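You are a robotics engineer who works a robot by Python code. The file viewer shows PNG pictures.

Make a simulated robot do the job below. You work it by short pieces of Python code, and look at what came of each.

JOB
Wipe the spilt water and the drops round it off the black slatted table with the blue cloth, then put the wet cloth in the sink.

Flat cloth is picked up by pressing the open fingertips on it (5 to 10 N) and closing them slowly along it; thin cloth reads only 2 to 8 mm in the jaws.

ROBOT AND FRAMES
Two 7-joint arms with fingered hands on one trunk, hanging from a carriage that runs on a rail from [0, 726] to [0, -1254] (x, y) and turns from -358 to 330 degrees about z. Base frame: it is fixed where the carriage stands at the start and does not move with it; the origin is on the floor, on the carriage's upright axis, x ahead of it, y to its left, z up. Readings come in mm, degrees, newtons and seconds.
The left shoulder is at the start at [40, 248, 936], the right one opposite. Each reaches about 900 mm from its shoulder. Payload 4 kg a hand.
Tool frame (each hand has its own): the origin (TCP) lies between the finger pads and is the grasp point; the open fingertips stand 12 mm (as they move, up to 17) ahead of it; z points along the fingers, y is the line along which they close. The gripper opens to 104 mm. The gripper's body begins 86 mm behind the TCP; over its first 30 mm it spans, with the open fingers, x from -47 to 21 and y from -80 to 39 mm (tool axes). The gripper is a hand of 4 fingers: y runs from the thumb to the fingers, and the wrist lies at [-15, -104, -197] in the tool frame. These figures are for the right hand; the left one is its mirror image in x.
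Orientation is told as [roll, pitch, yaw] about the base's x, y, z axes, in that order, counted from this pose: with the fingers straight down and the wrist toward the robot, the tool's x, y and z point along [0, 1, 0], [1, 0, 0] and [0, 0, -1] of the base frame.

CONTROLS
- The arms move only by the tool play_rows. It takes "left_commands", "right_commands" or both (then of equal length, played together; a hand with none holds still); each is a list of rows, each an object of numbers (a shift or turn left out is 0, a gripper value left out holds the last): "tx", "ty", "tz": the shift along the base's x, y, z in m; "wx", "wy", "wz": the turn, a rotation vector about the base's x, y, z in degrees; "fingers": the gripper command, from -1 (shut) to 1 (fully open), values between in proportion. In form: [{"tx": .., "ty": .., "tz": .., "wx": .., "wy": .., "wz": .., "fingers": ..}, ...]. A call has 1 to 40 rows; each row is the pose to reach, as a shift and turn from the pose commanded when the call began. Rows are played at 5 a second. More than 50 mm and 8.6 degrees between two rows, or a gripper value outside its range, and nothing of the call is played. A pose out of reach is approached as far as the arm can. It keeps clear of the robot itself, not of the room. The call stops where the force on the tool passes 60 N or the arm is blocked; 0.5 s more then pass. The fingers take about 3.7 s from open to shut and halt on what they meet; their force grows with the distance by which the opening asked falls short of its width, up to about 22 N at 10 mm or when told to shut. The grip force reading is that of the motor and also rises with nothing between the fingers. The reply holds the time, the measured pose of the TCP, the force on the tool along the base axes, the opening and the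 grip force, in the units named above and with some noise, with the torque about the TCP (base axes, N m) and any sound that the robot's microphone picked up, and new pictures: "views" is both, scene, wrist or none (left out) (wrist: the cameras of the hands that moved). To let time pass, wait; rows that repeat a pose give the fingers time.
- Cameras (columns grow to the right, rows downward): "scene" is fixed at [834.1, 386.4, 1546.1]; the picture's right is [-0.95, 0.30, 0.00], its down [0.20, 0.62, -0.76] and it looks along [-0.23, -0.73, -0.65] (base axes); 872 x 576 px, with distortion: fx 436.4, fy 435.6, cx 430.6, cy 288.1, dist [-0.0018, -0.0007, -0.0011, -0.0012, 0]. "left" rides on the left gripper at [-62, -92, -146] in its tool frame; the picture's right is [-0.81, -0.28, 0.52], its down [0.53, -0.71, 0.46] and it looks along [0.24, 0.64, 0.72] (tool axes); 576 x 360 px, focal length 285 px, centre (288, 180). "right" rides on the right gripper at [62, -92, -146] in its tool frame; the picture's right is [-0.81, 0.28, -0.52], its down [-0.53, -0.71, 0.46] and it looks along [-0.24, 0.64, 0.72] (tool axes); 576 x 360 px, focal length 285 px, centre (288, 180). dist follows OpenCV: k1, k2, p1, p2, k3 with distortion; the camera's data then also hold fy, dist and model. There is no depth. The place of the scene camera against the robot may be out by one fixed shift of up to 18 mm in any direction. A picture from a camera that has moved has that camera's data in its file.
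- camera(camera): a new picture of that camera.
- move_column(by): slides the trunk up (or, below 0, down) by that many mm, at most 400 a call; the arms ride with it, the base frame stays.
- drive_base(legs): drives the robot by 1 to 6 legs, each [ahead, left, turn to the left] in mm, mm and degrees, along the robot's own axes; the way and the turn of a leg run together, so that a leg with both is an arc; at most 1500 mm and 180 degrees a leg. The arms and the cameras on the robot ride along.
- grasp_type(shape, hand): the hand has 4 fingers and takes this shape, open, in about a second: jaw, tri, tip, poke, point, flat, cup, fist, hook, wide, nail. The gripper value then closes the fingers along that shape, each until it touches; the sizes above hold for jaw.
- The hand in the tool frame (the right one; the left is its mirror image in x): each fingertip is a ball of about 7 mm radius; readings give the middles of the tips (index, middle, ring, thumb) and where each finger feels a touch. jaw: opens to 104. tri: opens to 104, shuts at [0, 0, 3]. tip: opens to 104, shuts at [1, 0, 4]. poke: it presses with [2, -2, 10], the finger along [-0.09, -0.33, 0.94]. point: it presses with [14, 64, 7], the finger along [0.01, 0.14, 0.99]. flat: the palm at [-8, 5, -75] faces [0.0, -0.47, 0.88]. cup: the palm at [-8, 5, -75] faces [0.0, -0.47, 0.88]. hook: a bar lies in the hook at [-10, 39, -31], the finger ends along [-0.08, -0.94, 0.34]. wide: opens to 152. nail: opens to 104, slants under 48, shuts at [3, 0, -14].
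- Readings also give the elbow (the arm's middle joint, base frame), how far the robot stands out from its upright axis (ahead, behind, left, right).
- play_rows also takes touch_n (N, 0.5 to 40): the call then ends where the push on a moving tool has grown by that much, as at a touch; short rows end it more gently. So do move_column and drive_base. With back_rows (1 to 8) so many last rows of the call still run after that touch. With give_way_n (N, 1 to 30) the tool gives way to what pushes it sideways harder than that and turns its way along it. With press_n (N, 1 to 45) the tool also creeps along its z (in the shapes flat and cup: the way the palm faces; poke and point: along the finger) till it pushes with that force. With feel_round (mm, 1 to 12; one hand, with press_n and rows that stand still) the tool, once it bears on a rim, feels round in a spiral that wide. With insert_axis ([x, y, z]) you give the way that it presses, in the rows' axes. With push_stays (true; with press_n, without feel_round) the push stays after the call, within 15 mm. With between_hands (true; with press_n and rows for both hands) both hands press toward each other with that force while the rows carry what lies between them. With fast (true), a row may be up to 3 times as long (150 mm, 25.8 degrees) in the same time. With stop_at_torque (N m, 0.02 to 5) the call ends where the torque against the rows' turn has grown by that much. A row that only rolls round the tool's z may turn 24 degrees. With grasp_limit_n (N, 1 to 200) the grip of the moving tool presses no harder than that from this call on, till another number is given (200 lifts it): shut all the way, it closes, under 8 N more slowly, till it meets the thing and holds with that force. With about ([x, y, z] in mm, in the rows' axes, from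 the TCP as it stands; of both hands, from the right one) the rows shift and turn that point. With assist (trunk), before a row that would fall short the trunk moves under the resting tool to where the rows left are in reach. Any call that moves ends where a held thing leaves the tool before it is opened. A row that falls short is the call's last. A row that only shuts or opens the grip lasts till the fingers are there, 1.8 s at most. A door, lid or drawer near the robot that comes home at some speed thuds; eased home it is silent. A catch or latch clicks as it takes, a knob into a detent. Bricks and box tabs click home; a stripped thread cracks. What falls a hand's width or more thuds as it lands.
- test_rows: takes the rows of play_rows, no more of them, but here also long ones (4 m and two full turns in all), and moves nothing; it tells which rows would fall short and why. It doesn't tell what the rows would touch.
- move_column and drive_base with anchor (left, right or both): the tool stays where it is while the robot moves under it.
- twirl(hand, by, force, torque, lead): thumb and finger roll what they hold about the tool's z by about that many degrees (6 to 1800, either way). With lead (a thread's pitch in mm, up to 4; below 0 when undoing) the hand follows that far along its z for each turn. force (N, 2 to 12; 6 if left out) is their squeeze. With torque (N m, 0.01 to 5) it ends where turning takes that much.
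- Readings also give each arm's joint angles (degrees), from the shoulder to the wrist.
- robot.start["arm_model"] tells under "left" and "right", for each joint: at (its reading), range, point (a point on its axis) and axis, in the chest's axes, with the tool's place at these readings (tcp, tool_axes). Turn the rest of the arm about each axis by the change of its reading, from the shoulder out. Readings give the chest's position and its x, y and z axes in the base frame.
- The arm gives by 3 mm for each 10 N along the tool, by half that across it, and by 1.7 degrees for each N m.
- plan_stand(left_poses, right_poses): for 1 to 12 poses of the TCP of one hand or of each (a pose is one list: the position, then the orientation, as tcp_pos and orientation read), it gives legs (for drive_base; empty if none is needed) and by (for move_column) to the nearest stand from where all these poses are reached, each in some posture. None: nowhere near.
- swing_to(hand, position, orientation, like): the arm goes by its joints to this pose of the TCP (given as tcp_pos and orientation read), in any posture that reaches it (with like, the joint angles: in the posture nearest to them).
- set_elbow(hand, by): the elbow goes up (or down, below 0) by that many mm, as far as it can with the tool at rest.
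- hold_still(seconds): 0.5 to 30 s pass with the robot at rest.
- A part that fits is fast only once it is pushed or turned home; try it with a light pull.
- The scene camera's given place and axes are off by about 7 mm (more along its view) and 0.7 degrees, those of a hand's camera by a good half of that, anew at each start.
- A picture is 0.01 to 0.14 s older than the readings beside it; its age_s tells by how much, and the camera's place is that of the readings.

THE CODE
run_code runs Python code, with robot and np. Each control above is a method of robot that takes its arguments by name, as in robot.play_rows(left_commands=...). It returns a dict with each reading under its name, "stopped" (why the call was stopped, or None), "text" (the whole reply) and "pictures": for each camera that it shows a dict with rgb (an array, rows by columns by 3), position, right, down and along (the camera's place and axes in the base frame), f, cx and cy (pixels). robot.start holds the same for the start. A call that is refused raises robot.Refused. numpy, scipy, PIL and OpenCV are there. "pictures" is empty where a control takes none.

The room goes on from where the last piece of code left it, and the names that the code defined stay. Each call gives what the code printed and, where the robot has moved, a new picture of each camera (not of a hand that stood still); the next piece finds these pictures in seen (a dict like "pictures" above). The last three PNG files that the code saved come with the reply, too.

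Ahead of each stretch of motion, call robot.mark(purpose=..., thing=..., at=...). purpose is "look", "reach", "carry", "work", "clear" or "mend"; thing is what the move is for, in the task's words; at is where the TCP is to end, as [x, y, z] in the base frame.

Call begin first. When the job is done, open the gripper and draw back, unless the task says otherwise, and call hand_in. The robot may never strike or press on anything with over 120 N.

Request:
begin()

```text
The code runs in /workdir/runs/start0.
time: 0.0
left_tcp_pos: [449.8, 89.9, 724.3]
left_orientation: [0.0, 0.0, -0.1]
left_force: [0.7, 0.1, -0.6]
left_moment: [0.02, -0.01, 0.01]
left_gripper_width: 103.8
left_grasp_force: 0.1
left_shape: jaw
left_fingertips: [[-5.8, 57.4, 3.5], [10.7, 59.5, 4.3], [28.0, 59.2, -0.1], [-0.7, -59.1, 2.0]]
left_joint angles: [19.8, -0.2, -26.8, 130.7, -8.7, -115.1, 22.0]
left_elbow: [177.3, 232.1, 639.9]
right_tcp_pos: [374.2, -316.8, 625.1]
right_orientation: [-0.1, 0.0, -0.1]
right_force: [-0.2, 0.5, -0.2]
right_moment: [0.03, -0.02, 0.06]
right_gripper_width: 103.7
right_grasp_force: 0.1
right_shape: jaw
right_fingertips: [[5.9, 57.7, 3.5], [-11.1, 58.3, 3.9], [-28.1, 58.8, 0.0], [0.0, -58.3, 1.7]]
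right_joint angles: [-24.8, 41.4, 12.5, 143.8, 30.3, -79.5, 26.4]
right_elbow: [-30.9, -465.6, 705.9]
trunk travel left (down, up): [-58.0, 705.0]
robot x, y, heading: [-0.8, 1.7, 0.1]
stands out: [527.0, 105.0, 313.0, 549.0]
chest position: [0.6, 0.4, 937.3]
chest axes: [[1.0, 0.0, 0.0], [0.0, 1.0, 0.0], [0.0, 0.0, 1.0]]
at 0 s; pictures: scene, right, left
```

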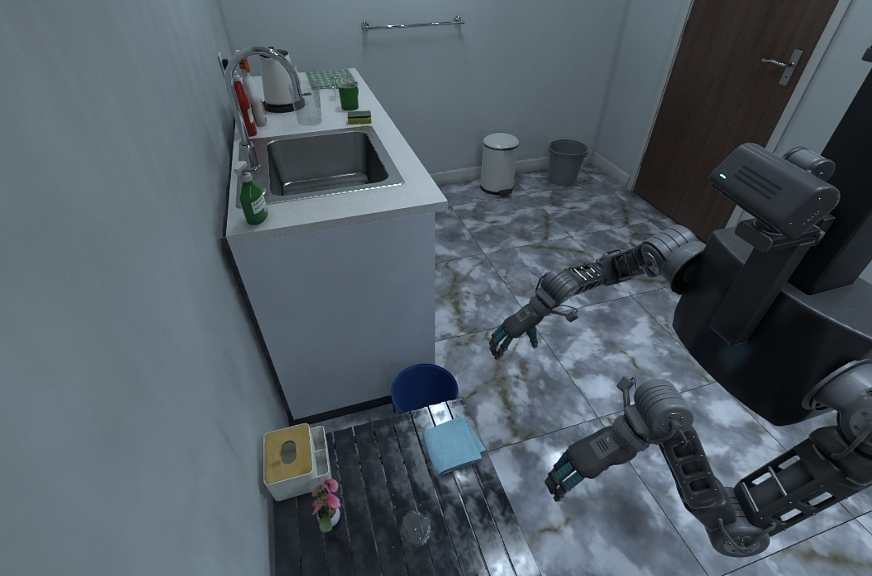

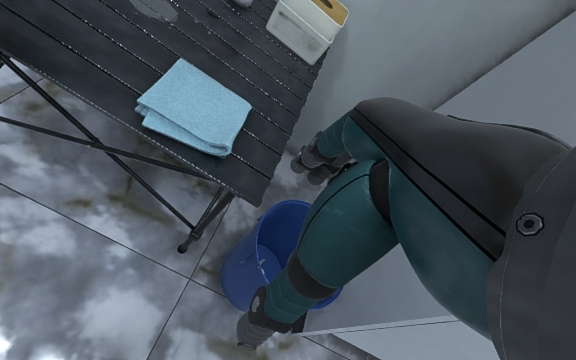

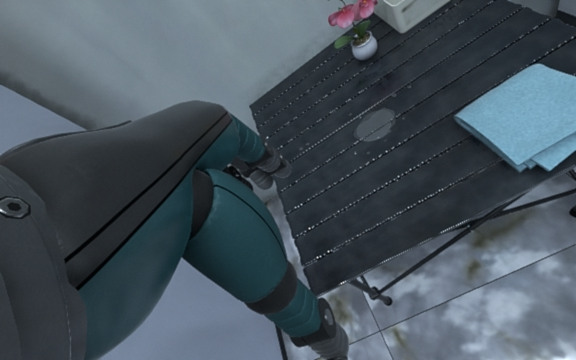

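```python
from PIL import Image
import cv2, json
S=robot.start
print(S.keys())
for k,p in S['pictures'].items():
    print(k,{a:(b if a!='rgb' else b.shape) for a,b in p.items()})
print(S['arm_model'])
def up(p,box=None,s=3,name='a.png'):
    im=Image.fromarray(np.asarray(p['rgb']).astype('uint8'))
    if box: im=im.crop(box)
    im=im.resize((int(im.width*s),int(im.height*s)),Image.BICUBIC); im.save(name)
P0=S['pictures']
up(P0['scene'],(250,380,560,576),5,'a.png')
up(P0['left'],(230,0,576,320),4,'b.png')
up(P0['right'],(0,0,360,260),4,'c.png')
```

```text
dict_keys(['stopped', 'text', 'time', 'left_tcp_pos', 'left_orientation', 'left_force', 'left_moment', 'left_gripper_width', 'left_grasp_force', 'left_shape', 'left_fingertips', 'left_joint angles', 'left_elbow', 'right_tcp_pos', 'right_orientation', 'right_force', 'right_moment', 'right_gripper_width', 'right_grasp_force', 'right_shape', 'right_fingertips', 'right_joint angles', 'right_elbow', 'trunk travel left (down, up)', 'robot x, y, heading', 'stands out', 'chest position', 'chest axes', 'pictures', 'arm_model'])
scene {'position': array([ 834.1,  386.4, 1546.1]), 'right': array([-0.9532,  0.3024,  0.    ]), 'down': array([ 0.1951,  0.6151, -0.7639]), 'along': array([-0.231 , -0.7281, -0.6453]), 'f': 436.4, 'cx': 430.6, 'cy': 288.1, 'fy': 435.6, 'dist': array([-0.0018, -0.0007, -0.0011, -0.0012,  0.    ]), 'model': 'radial', 'age_s': 0.081, 'rgb': (576, 872, 3)}
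right {'position': array([ 283.1, -253.3,  771.7]), 'right': array([ 0.2756, -0.8097,  0.5182]), 'down': array([-0.7127, -0.5338, -0.4551]), 'along': array([ 0.6452, -0.2439, -0.7241]), 'f': 285.2, 'cx': 288.0, 'cy': 180.0, 'age_s': 0.109, 'rgb': (360, 576, 3)}
left {'position': array([358.8,  27.9, 869.8]), 'right': array([-0.2747, -0.8101, -0.5179]), 'down': array([-0.7135,  0.5327, -0.455 ]), 'along': array([ 0.6445,  0.2446, -0.7245]), 'f': 285.2, 'cx': 288.0, 'cy': 180.0, 'age_s': 0.082, 'rgb': (360, 576, 3)}
{'left': {'at': [19.78, -0.23, -26.77, 130.73, -8.69, -115.11, 21.97], 'range': [[-66.0, 170.0], [-23.0, 147.0], [-147.0, 147.0], [2.0, 144.0], [-164.0, 164.0], [-115.0, 115.0], [-172.0, 172.0]], 'point': [[40.0, 176.5, 0.0], [40.0, 248.3, 0.0], [72.9, 247.9, -91.6], [175.6, 233.1, -296.0], [247.1, 185.9, -216.8], [346.3, 104.9, -15.0], [379.4, 104.9, -59.0]], 'axis': [[0.0, -1.0, 0.0], [0.941, 0.0, 0.3384], [-0.3384, 0.004, 0.941], [-0.4251, -0.8928, -0.149], [-0.4153, 0.3387, -0.8443], [-0.2987, -0.9274, -0.2251], [-0.6018, 0.0, 0.7987]], 'slides': [False, False, False, False, False, False, False], 'tcp': [450.8, 89.9, -212.3], 'tool_axes': [[-0.0001, 1.0, 0.0], [1.0, 0.0001, -0.0001], [-0.0001, 0.0, -1.0]]}, 'right': {'at': [-24.8, 41.43, 12.5, 143.81, 30.31, -79.5, 26.42], 'range': [[-66.0, 170.0], [-23.0, 147.0], [-147.0, 147.0], [2.0, 144.0], [-164.0, 164.0], [-115.0, 115.0], [-172.0, 172.0]], 'point': [[40.0, -176.5, 0.0], [40.0, -248.3, 0.0], [9.4, -312.7, -66.2], [-33.0, -468.0, -229.4], [76.2, -434.7, -205.5], [270.5, -330.0, -113.7], [303.5, -330.0, -157.6]], 'axis': [[0.0, -1.0, 0.0], [-0.9077, 0.0, 0.4195], [-0.3146, -0.6617, -0.6806], [0.0746, -0.732, 0.6772], [0.8127, 0.4382, 0.3842], [0.3561, -0.8952, 0.2678], [0.6017, 0.0004, -0.7987]], 'slides':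 [False, False, False, False, False, False, False], 'tcp': [374.9, -314.9, -311.0], 'tool_axes': [[-0.0008, 1.0, -0.0001], [1.0, 0.0008, -0.0001], [-0.0001, -0.0001, -1.0]]}}
at 0 s; pictures: a.png, b.png, c.png
```

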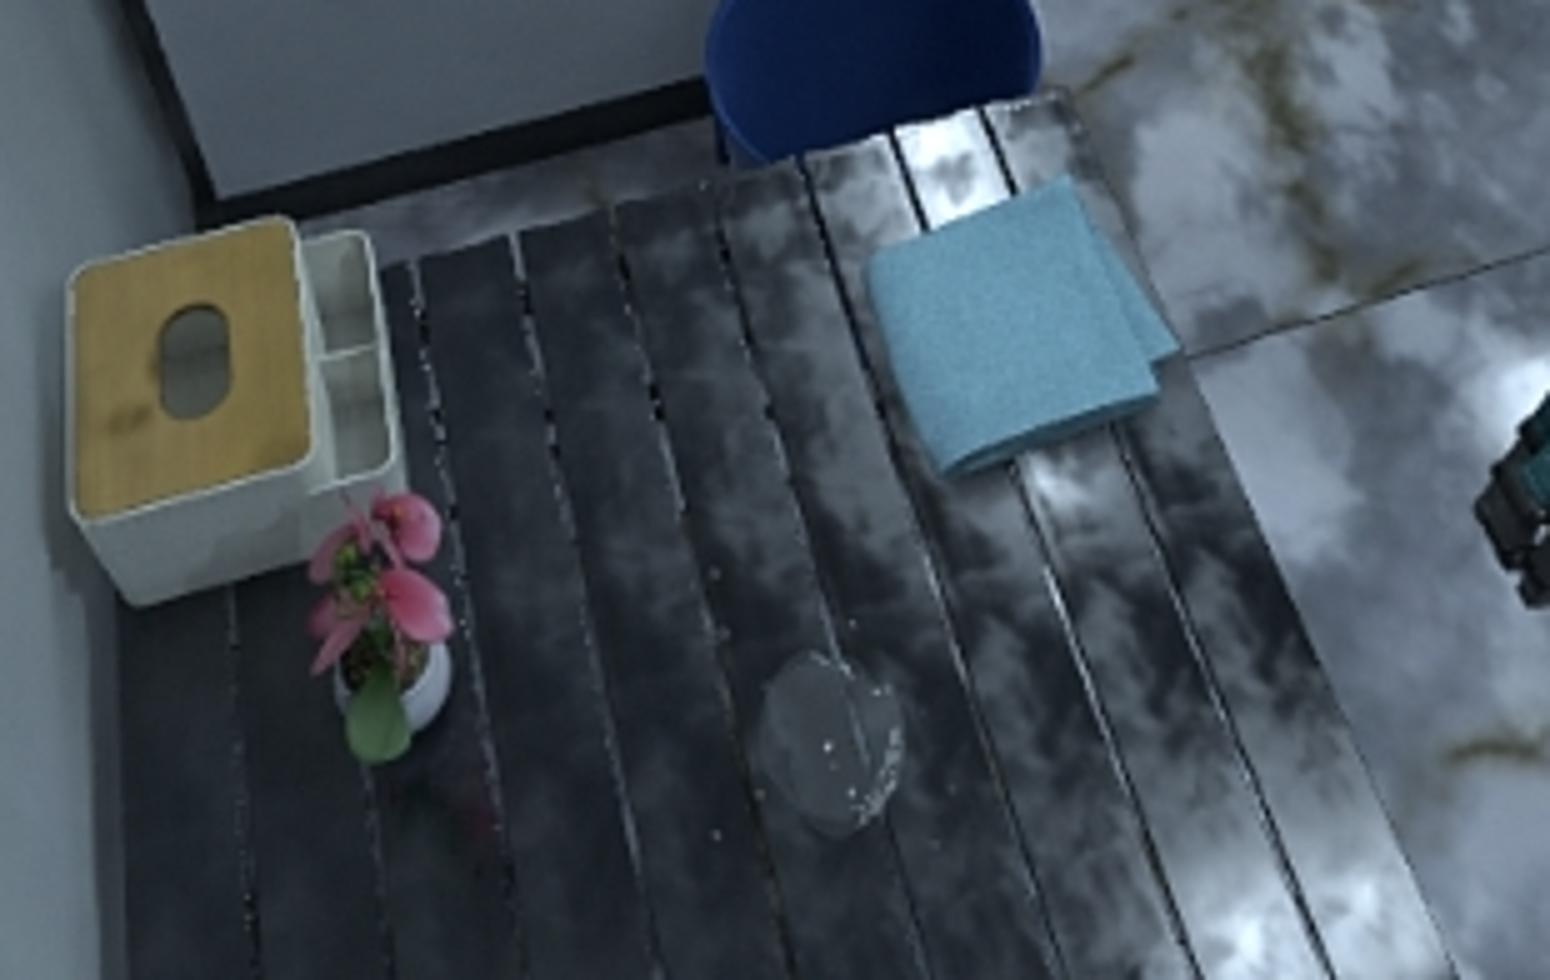

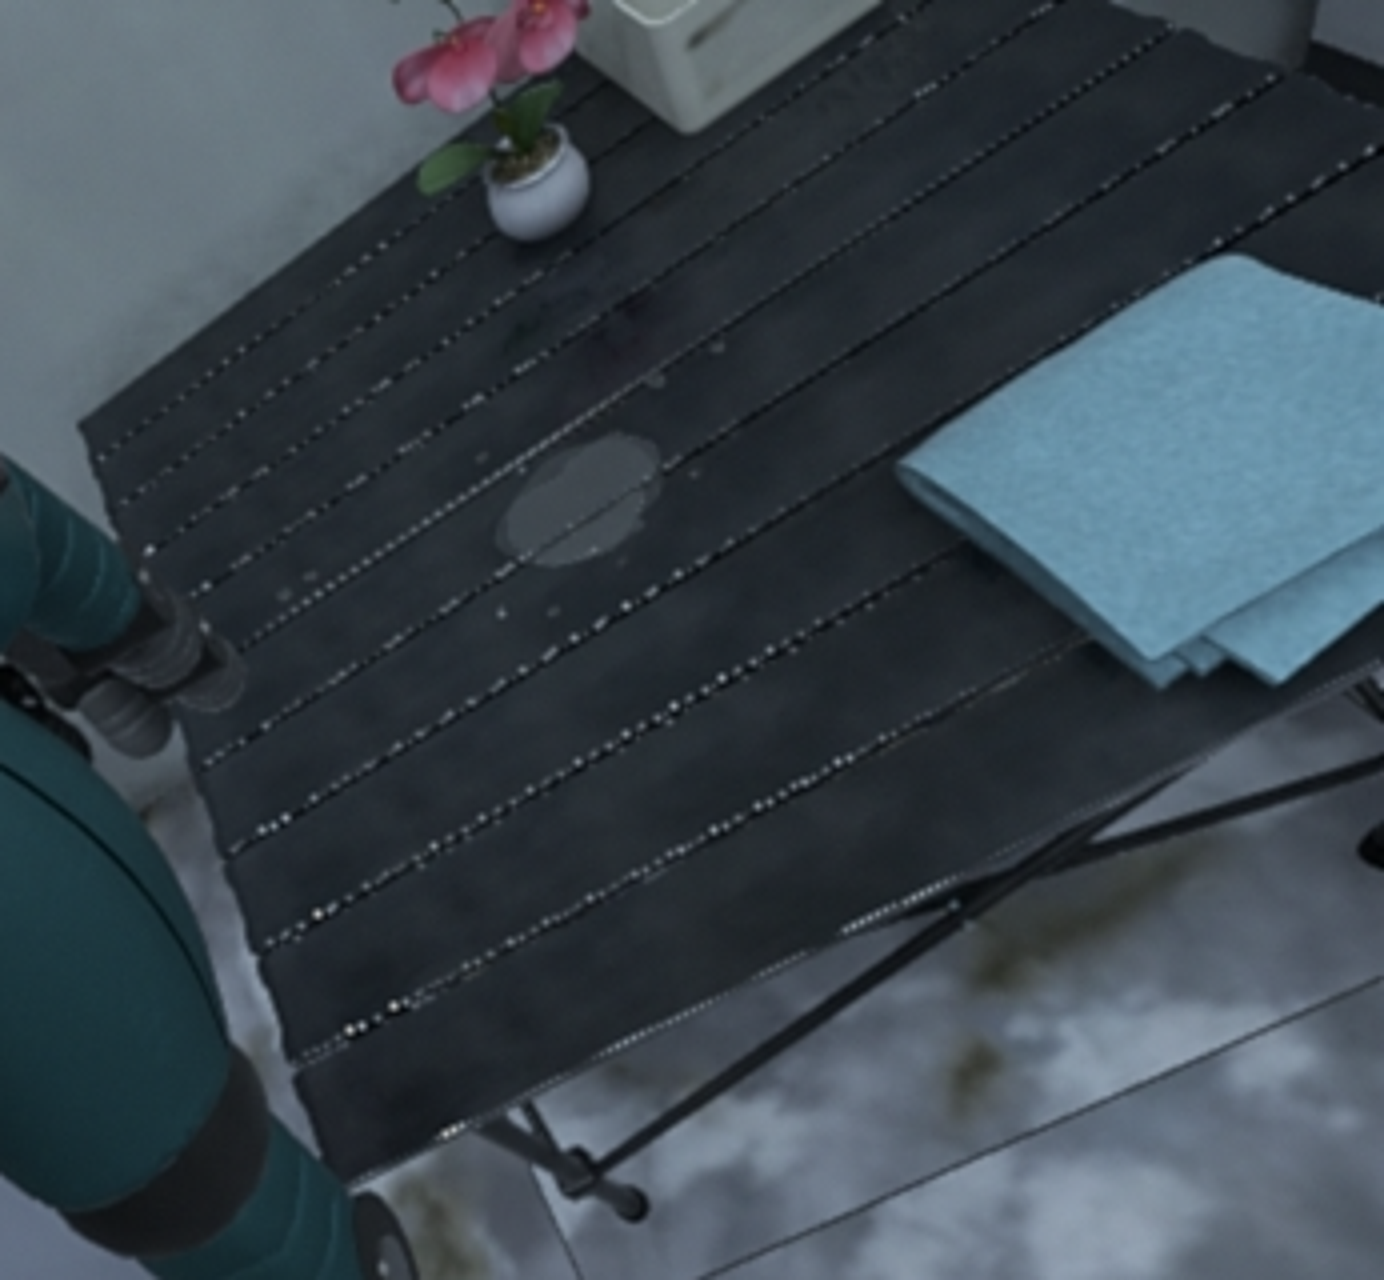

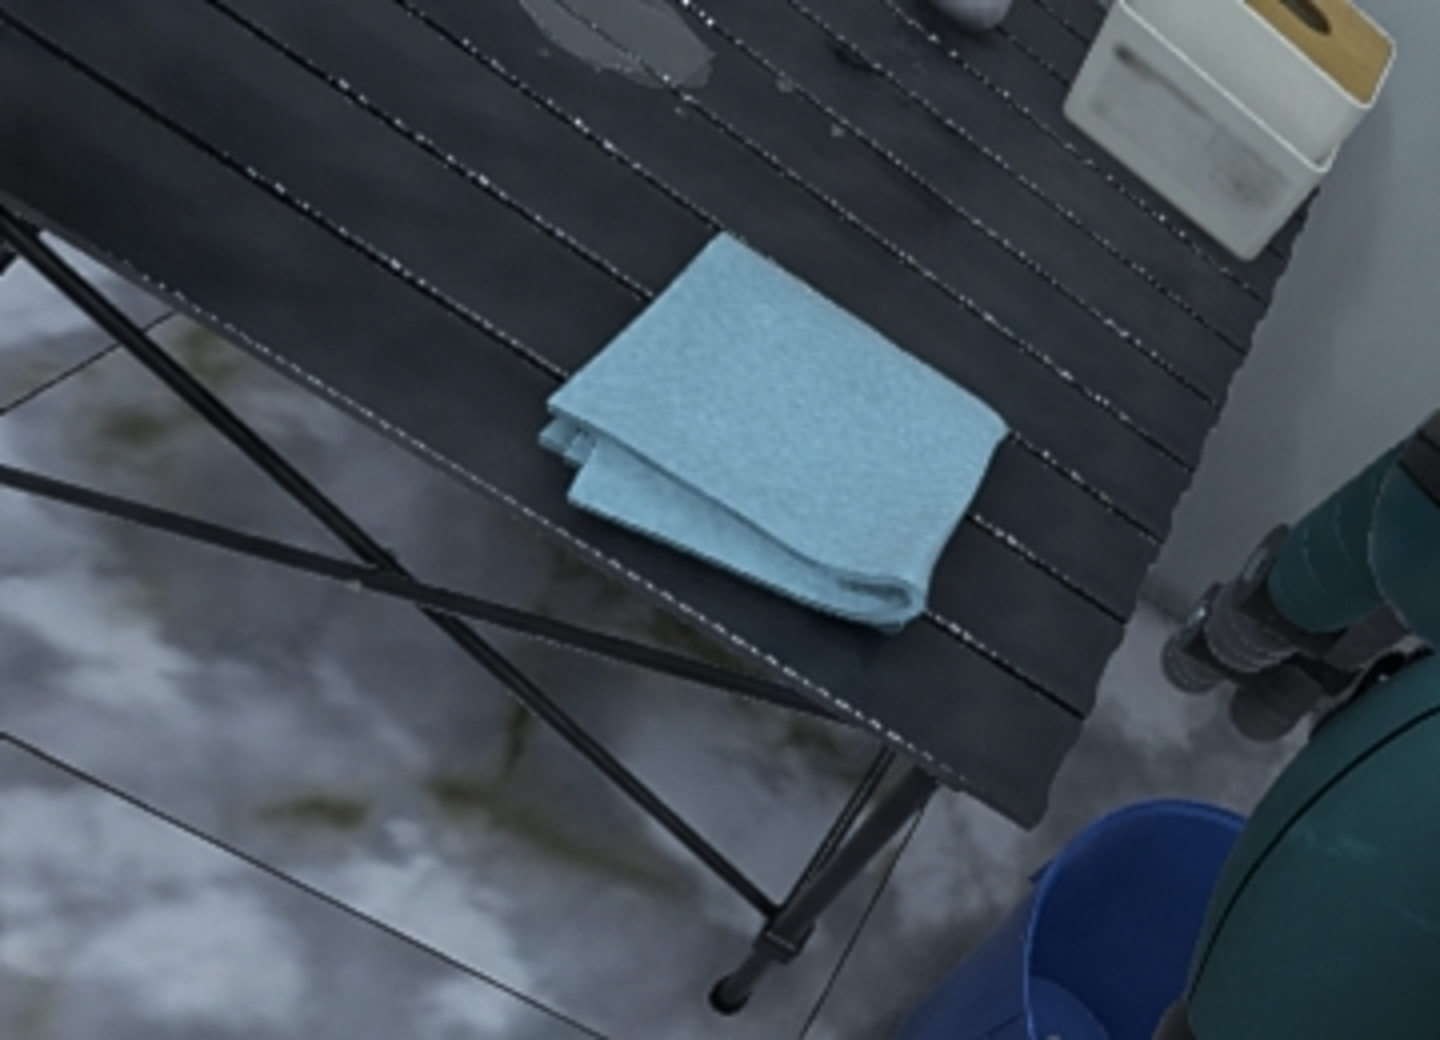

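```python
def ray(p,u,v):
    x=(u-p['cx'])/p['f']; y=(v-p['cy'])/p.get('fy',p['f'])
    if 'dist' in p:
        K=np.array([[p['f'],0,p['cx']],[0,p['fy'],p['cy']],[0,0,1]])
        x,y=cv2.undistortPoints(np.array([[[u,v]]],float),K,np.array(p['dist']))[0,0]
    d=np.array(p['along'])+x*np.array(p['right'])+y*np.array(p['down'])
    return np.array(p['position'],float),d/np.linalg.norm(d)
def tri(*obs):
    A=np.zeros((3,3));b=np.zeros(3);R=[ray(*o) for o in obs]
    for o,d in R:
        M=np.eye(3)-np.outer(d,d);A+=M;b+=M@o
    X=np.linalg.solve(A,b)
    return X.round(1),[round(float(np.linalg.norm(np.cross(X-o,d))),1) for o,d in R]
def onz(p,u,v,z):
    o,d=ray(p,u,v);return (o+d*(z-o[2])/d[2]).round(1)
def proj(p,X):
    X=np.asarray(X,float)-p['position']
    z=X@p['along'];x=X@p['right']/z;y=X@p['down']/z
    if 'dist' in p:
        k1,k2,p1,p2,k3=p['dist'];r2=x*x+y*y;k=1+k1*r2+k2*r2**2
        x,y=x*k+2*p1*x*y+p2*(r2+2*x*x),y*k+p1*(r2+2*y*y)+2*p2*x*y
    return np.stack([p['cx']+p['f']*x,p['cy']+p.get('fy',p['f'])*y],-1)
sc,L,R=P0['scene'],P0['left'],P0['right']
s_=lambda u,v:(sc,250+u/5,380+v/5)
l_=lambda u,v:(L,230+u/4,v/4)
r_=lambda u,v:(R,u/4,v/4)
print('cloth far-left',tri(s_(945,470),l_(897,464),r_(722,232)),tri(l_(897,464),r_(722,232)))
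print('cloth near-left',tri(s_(1158,392),l_(1150,659),r_(548,404)),tri(l_(1150,659),r_(548,404)))
print('cloth far-right',tri(s_(868,255),l_(1235,255),r_(1006,428)),tri(l_(1235,255),r_(1006,428)))
print('cloth lower corner',tri(s_(1180,350),l_(1277,684),r_(568,498)),tri(l_(1277,684),r_(568,498)))
print('cloth near-right',tri(s_(1068,177),r_(920,595)))
print('table corner',tri(s_(1066,88),r_(1033,829)))
print('drop1',tri(s_(715,573),l_(717,347),r_(838,130)),tri(l_(717,347),r_(838,130)))
print('drop2',tri(s_(722,634),l_(656,381),r_(785,85)),tri(l_(656,381),r_(785,85)))
print('drop3',tri(s_(852,624),l_(695,474),r_(682,110)),tri(l_(695,474),r_(682,110)))
def avg(cam,n=8):
    ps=[robot.camera(camera=cam)['pictures'][cam] for i in range(n)]
    p=dict(ps[-1]);p['rgb']=np.mean([q['rgb'].astype(float) for q in ps],0);return p
A0={c:avg(c) for c in ['scene','left','right']}
up(A0['scene'],(200,30,470,260),5,'a.png')
```

```text
cloth far-left (array([ 647.9, -127.8,  457.6]), [0.2, 1.5, 1.3]) (array([ 647.5, -127.7,  457.9]), [1.4, 1.4])
cloth near-left (array([ 529. , -133.2,  460.7]), [1.1, 1.7, 2.7]) (array([ 530.6, -133.6,  458.9]), [2.0, 2.0])
cloth far-right (array([ 648.8, -256.2,  458.8]), [1.8, 2.7, 1.8]) (array([ 645. , -254.3,  462. ]), [1.6, 1.6])
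cloth lower corner (array([ 506.5, -154.8,  454. ]), [1.0, 2.6, 3.4]) (array([ 508. , -155.2,  452. ]), [2.8, 2.8])
cloth near-right (array([ 532.3, -259.9,  479.3]), [1.4, 1.4])
table corner (array([ 501.2, -337.2,  445.2]), [0.2, 0.2])
drop1 (array([ 771.8, -120.2,  440.7]), [0.5, 2.0, 1.7]) (array([ 769.2, -120.2,  442.7]), [1.6, 1.6])
drop2 (array([775.9, -90.5, 440.1]), [0.4, 1.8, 1.7]) (array([774.1, -90.7, 441.6]), [1.6, 1.6])
drop3 (array([713.6, -75. , 441.4]), [0.2, 2.5, 2.4]) (array([712.6, -75.2, 442.3]), [2.4, 2.4])
at 0 s; pictures: a.png
```

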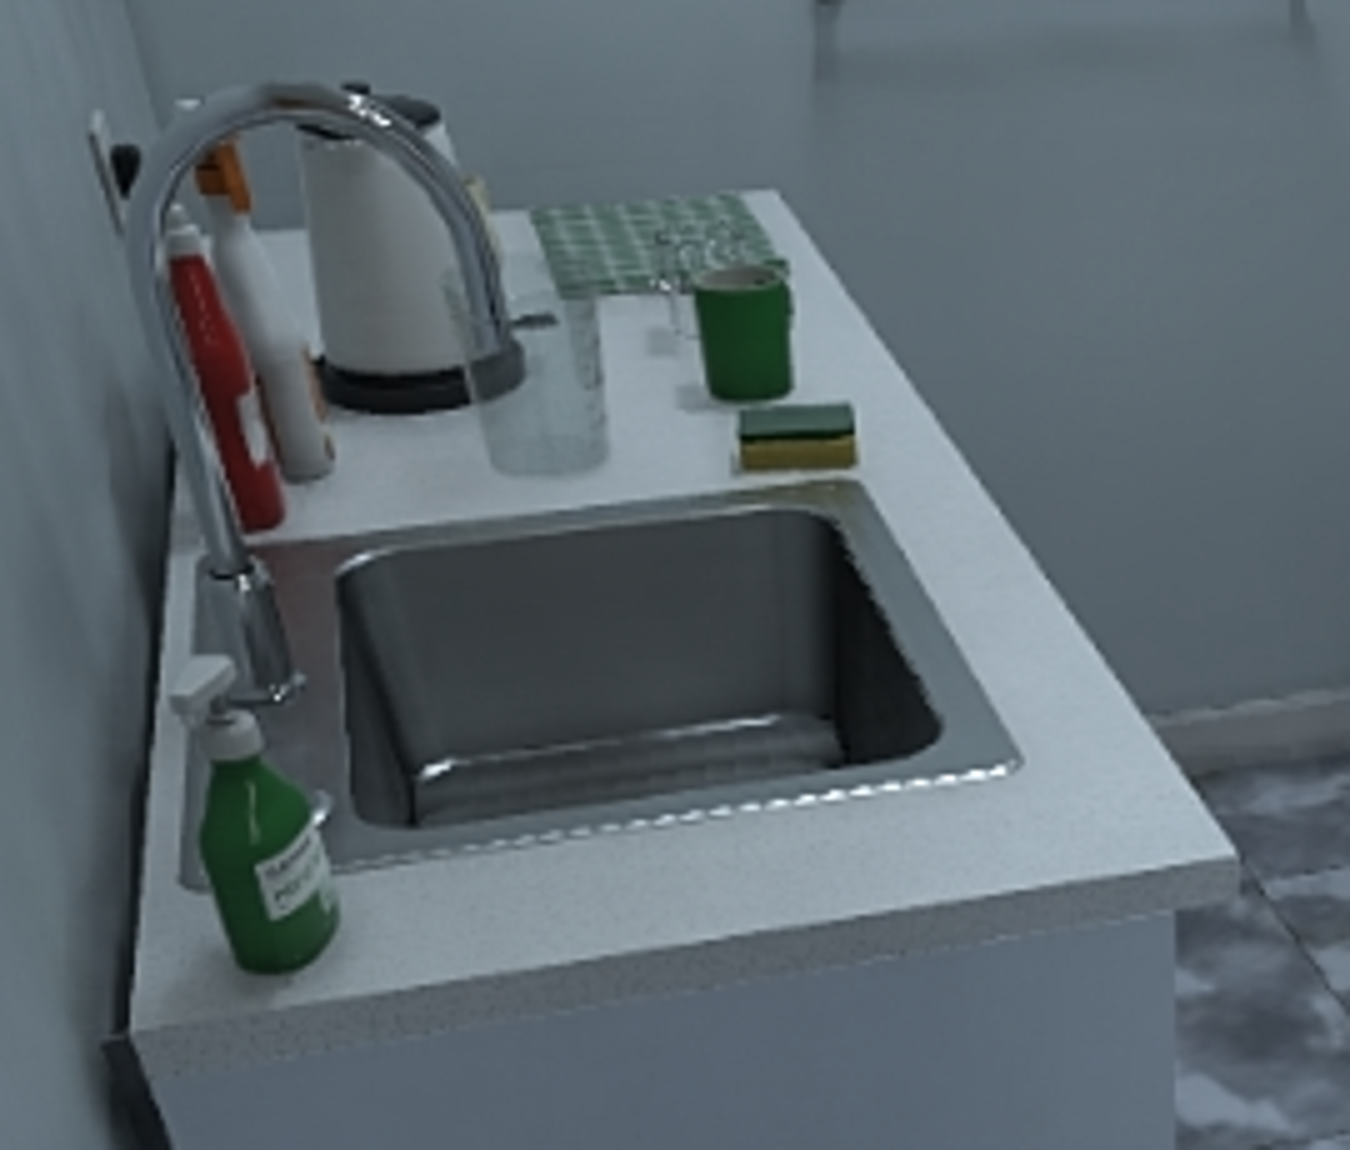

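```python
def ortho(p,z=442,x0=480,x1=1080,y0=-380,y1=280,s=2,gain=1.0,name='a.png',grid=True,marks=(),off=0):
    xs=np.arange(x1,x0,-1/s);ys=np.arange(y1,y0,-1/s)
    X,Y=np.meshgrid(xs,ys,indexing='ij')
    uv=proj(p,np.stack([X,Y,np.full_like(X,z)],-1)).astype(np.float32)
    im=cv2.remap(np.asarray(p['rgb']).astype(np.float32),uv[...,0],uv[...,1],cv2.INTER_CUBIC)
    im=np.ascontiguousarray(np.clip((im-off)*gain,0,255).astype('uint8'))
    if grid:
        for x in range(int(np.ceil(x0/50)*50),x1,50):
            r=int((x1-x)*s);cv2.line(im,(0,r),(12,r),(255,255,0),1);cv2.putText(im,str(x),(14,r+4),0,0.45,(255,255,0),1)
        for y in range(int(np.ceil(y0/50)*50),y1,50):
            c=int((y1-y)*s);cv2.line(im,(c,0),(c,12),(255,255,0),1);cv2.putText(im,str(y),(c-12,26),0,0.45,(255,255,0),1)
    for m in marks:
        cv2.circle(im,(int((y1-m[1])*s),int((x1-m[0])*s)),int(9*s),(255,0,0),1)
    Image.fromarray(im).save(name);return im
ortho(A0['scene'],gain=2,name='a.png');ortho(A0['left'],gain=2.5,name='b.png');ortho(A0['right'],gain=2.5,name='c.png');
```

```text
at 0 s; pictures: a.png, b.png, c.png
```

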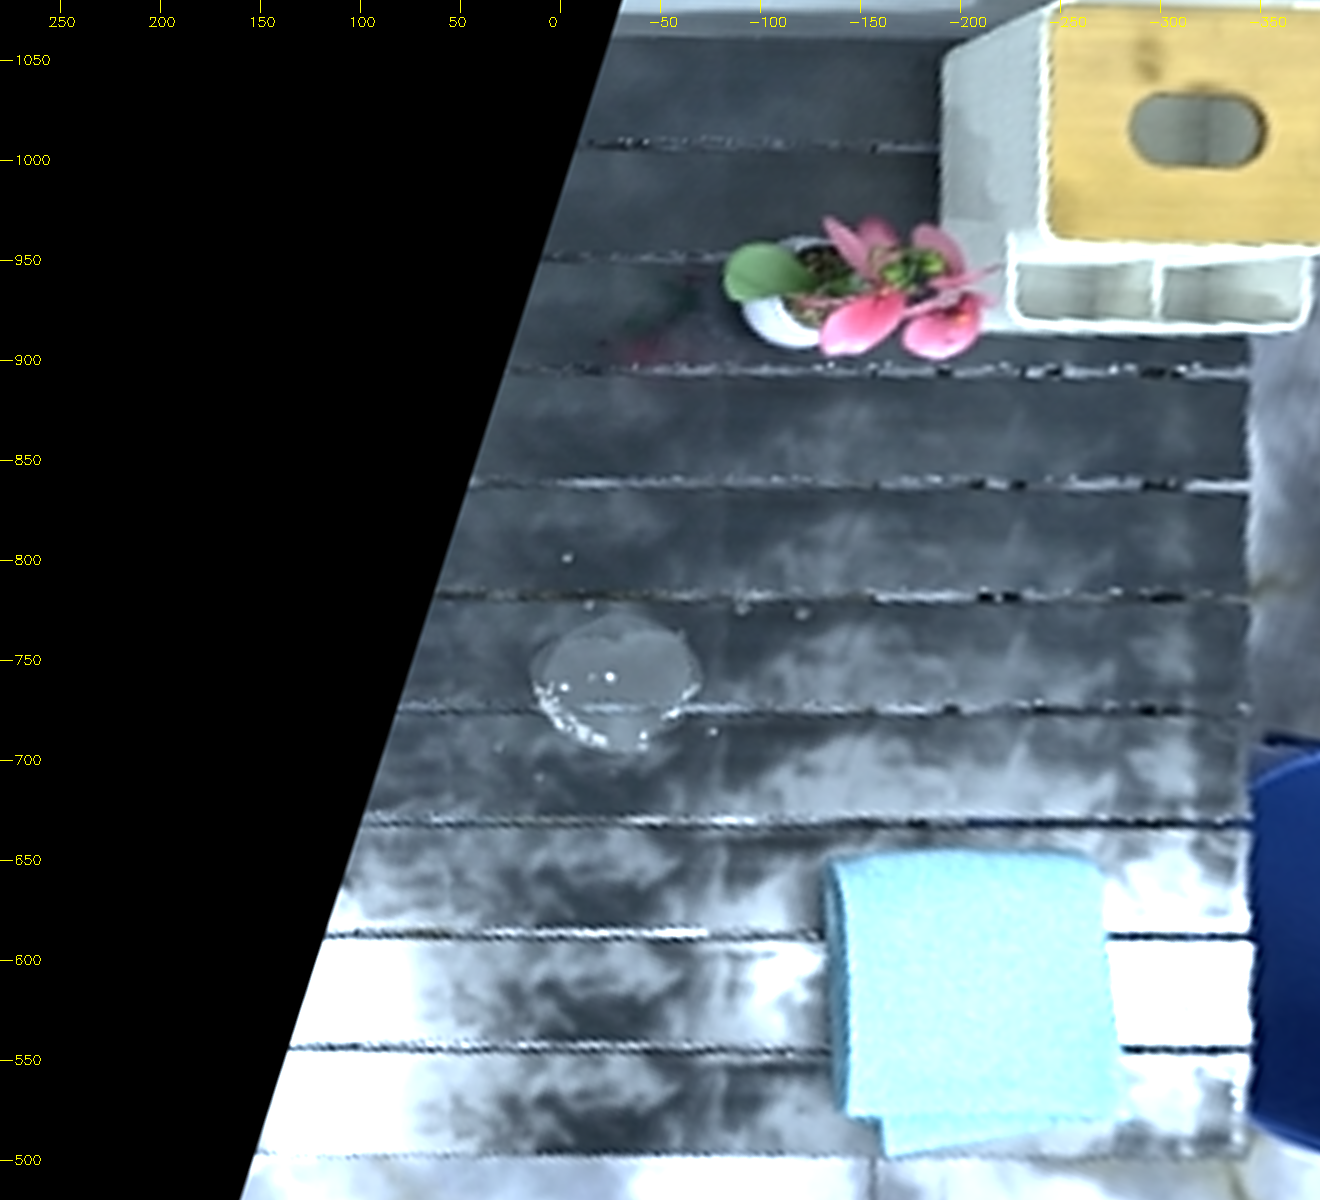

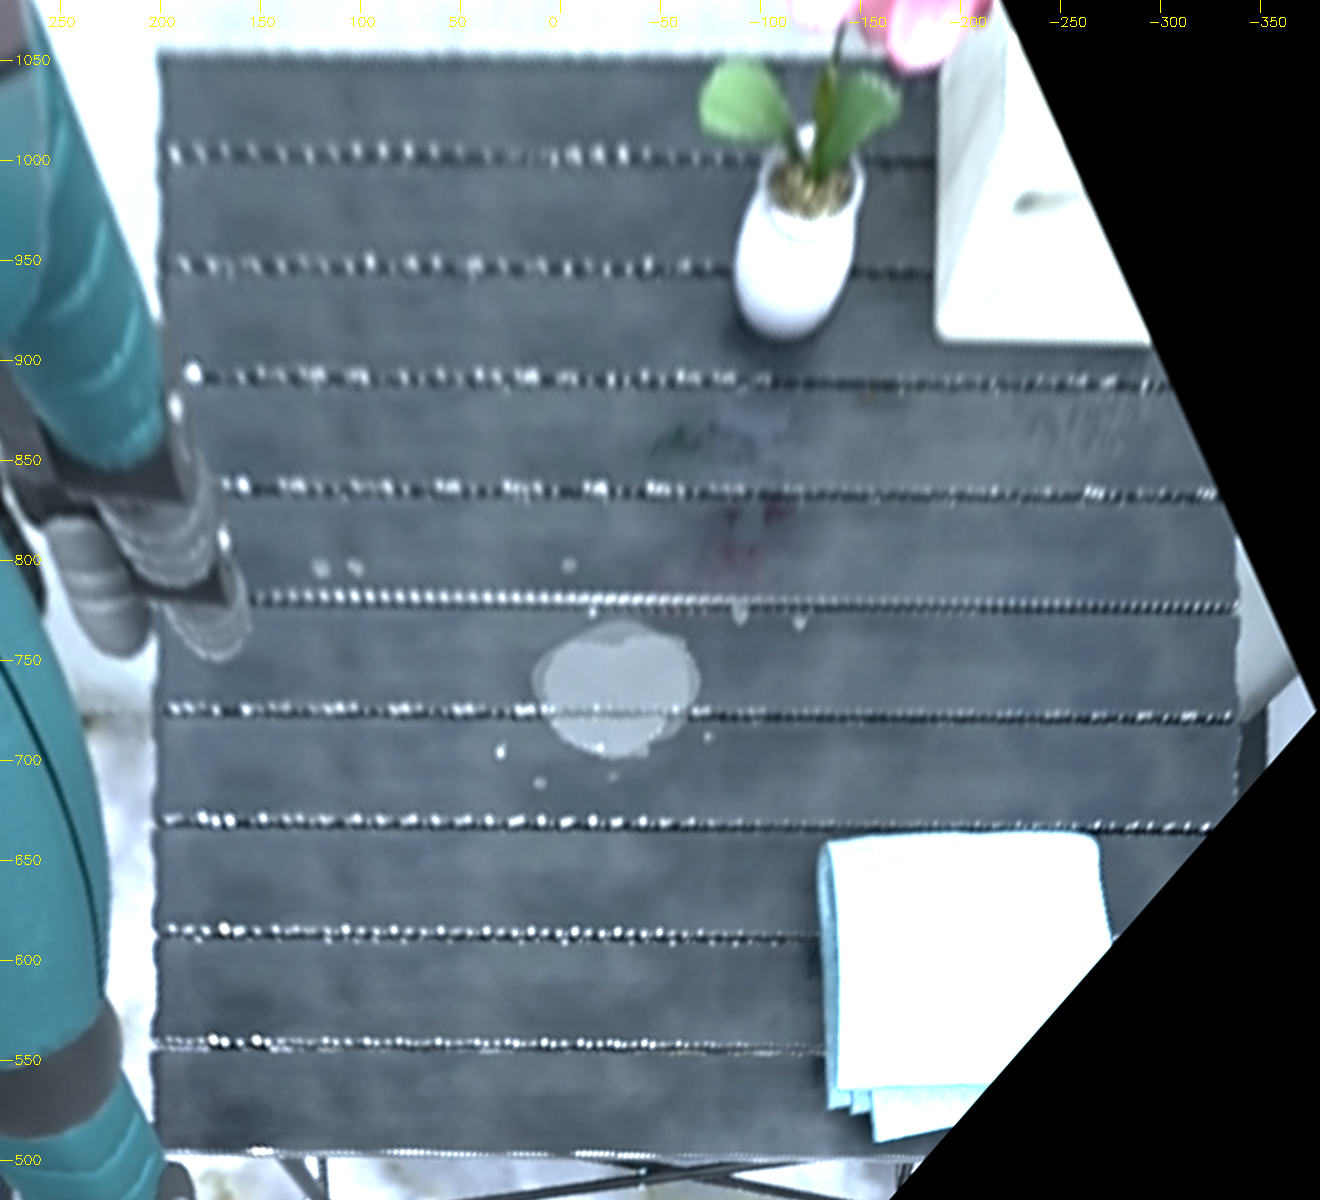

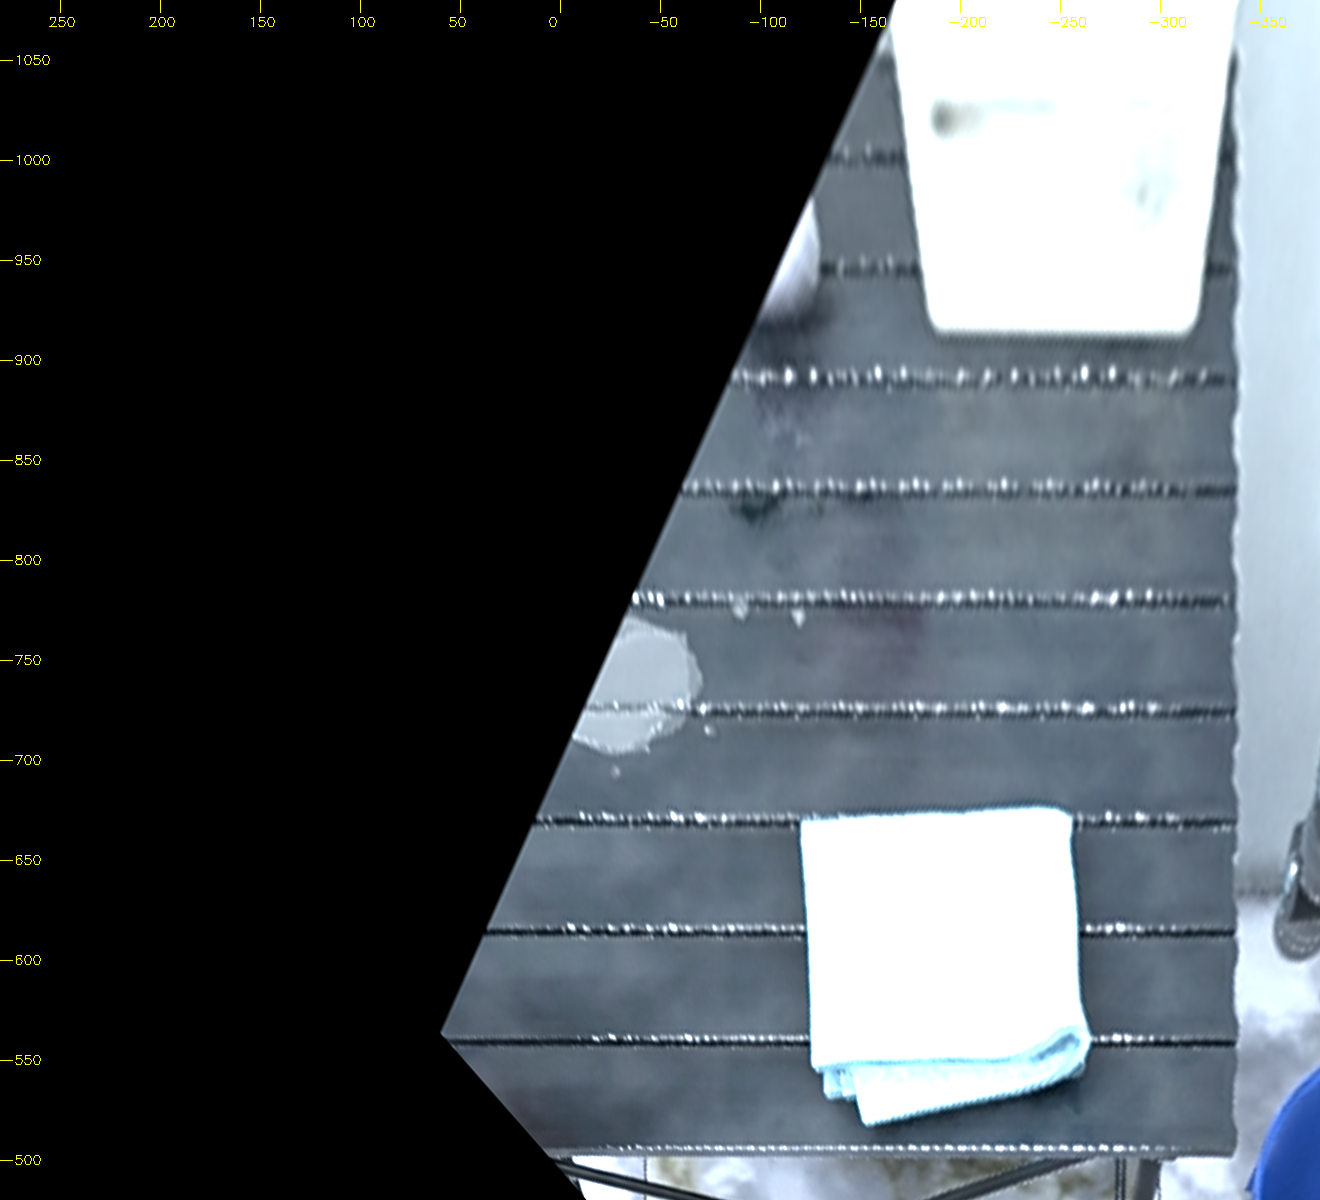

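```python
def onax(p,u,v,ax,val):
    o,d=ray(p,u,v);return (o+d*(val-o[ax])/d[ax]).round(1)
k_=lambda u,v:(sc,200+u/5,30+v/5)
print('plinth at wall',onz(*s_(197,228),0),onz(*s_(700,118),0))
for xw in (1060,1070,1080): print('counter back corner',onax(*k_(130,1033),0,xw))
for z in (860,880,900):
    print(z,'front corner',onz(*k_(1238,857),z),'far',onz(*k_(778,190),z),'back',onz(*k_(130,1033),z))
    print('  basin',[list(onz(*k_(*q),z)[:2]) for q in [(355,830),(958,750),(830,503),(335,555)]])
print('cab edge from right cam',[ (onax(R,u,v,1,-600)) for u,v in [(300,334),(450,317)]])
print('left thing', [onz(L,u,v,0) for u,v in [(283,358),(277,328)]])
up(A0['left'],None,2.5,'a.png');up(A0['right'],None,2.5,'b.png');up(A0['scene'],None,1.8,'c.png')
poses=[[588,-194,455,0,0,0],[700,-130,455,0,0,0],[795,-130,455,0,0,0],[800,130,455,0,0,0],[700,130,455,0,0,0]]
print(robot.plan_stand(right_poses=poses))
print(robot.plan_stand(left_poses=poses))
```

```text
plinth at wall [1076.3 -714.8    0. ] [ 668.9 -694.7   -0. ]
counter back corner [1060.  -720.8  893.5]
counter back corner [1070.  -769.9  864.7]
counter back corner [1080.  -818.9  835.8]
860 front corner [ 407.2 -780.   860. ] far [  395.7 -2491.4   860. ] back [1071.6 -777.8  860. ]
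  basin [[np.float64(941.6), np.float64(-986.0)], [np.float64(541.7), np.float64(-979.4)], [np.float64(535.8), np.float64(-1461.1)], [np.float64(940.0), np.float64(-1468.5)]]
880 front corner [ 419.6 -746.   880. ] far [  408.5 -2407.5   880. ] back [1064.7 -743.8  880. ]
  basin [[np.float64(938.5), np.float64(-946.0)], [np.float64(550.2), np.float64(-939.6)], [np.float64(544.5), np.float64(-1407.3)], [np.float64(937.0), np.float64(-1414.4)]]
900 front corner [ 432.1 -712.   900. ] far [  421.2 -2323.6   900. ] back [1057.8 -709.9  900. ]
  basin [[np.float64(935.4), np.float64(-906.0)], [np.float64(558.7), np.float64(-899.8)], [np.float64(553.2), np.float64(-1353.4)], [np.float64(933.9), np.float64(-1360.4)]]
cab edge from right cam [array([ 449.6, -600. ,  191.2]), array([ 449. , -600. ,  537.6])]
left thing [array([536.3, 542.5,   0. ]), array([622.2, 538.6,  -0. ])]
{'stopped': None, 'text': 'legs: [[0.0, 0.0, 60.0]]\nby: 0.0', 'legs': [[0.0, 0.0, 60.0]], 'by': 0.0, 'pictures': {}}
{'stopped': None, 'text': 'legs: [[0.0, 0.0, -60.0]]\nby: 0.0', 'legs': [[0.0, 0.0, -60.0]], 'by': 0.0, 'pictures': {}}
at 0 s; pictures: scene, a.png, b.png, c.png
```

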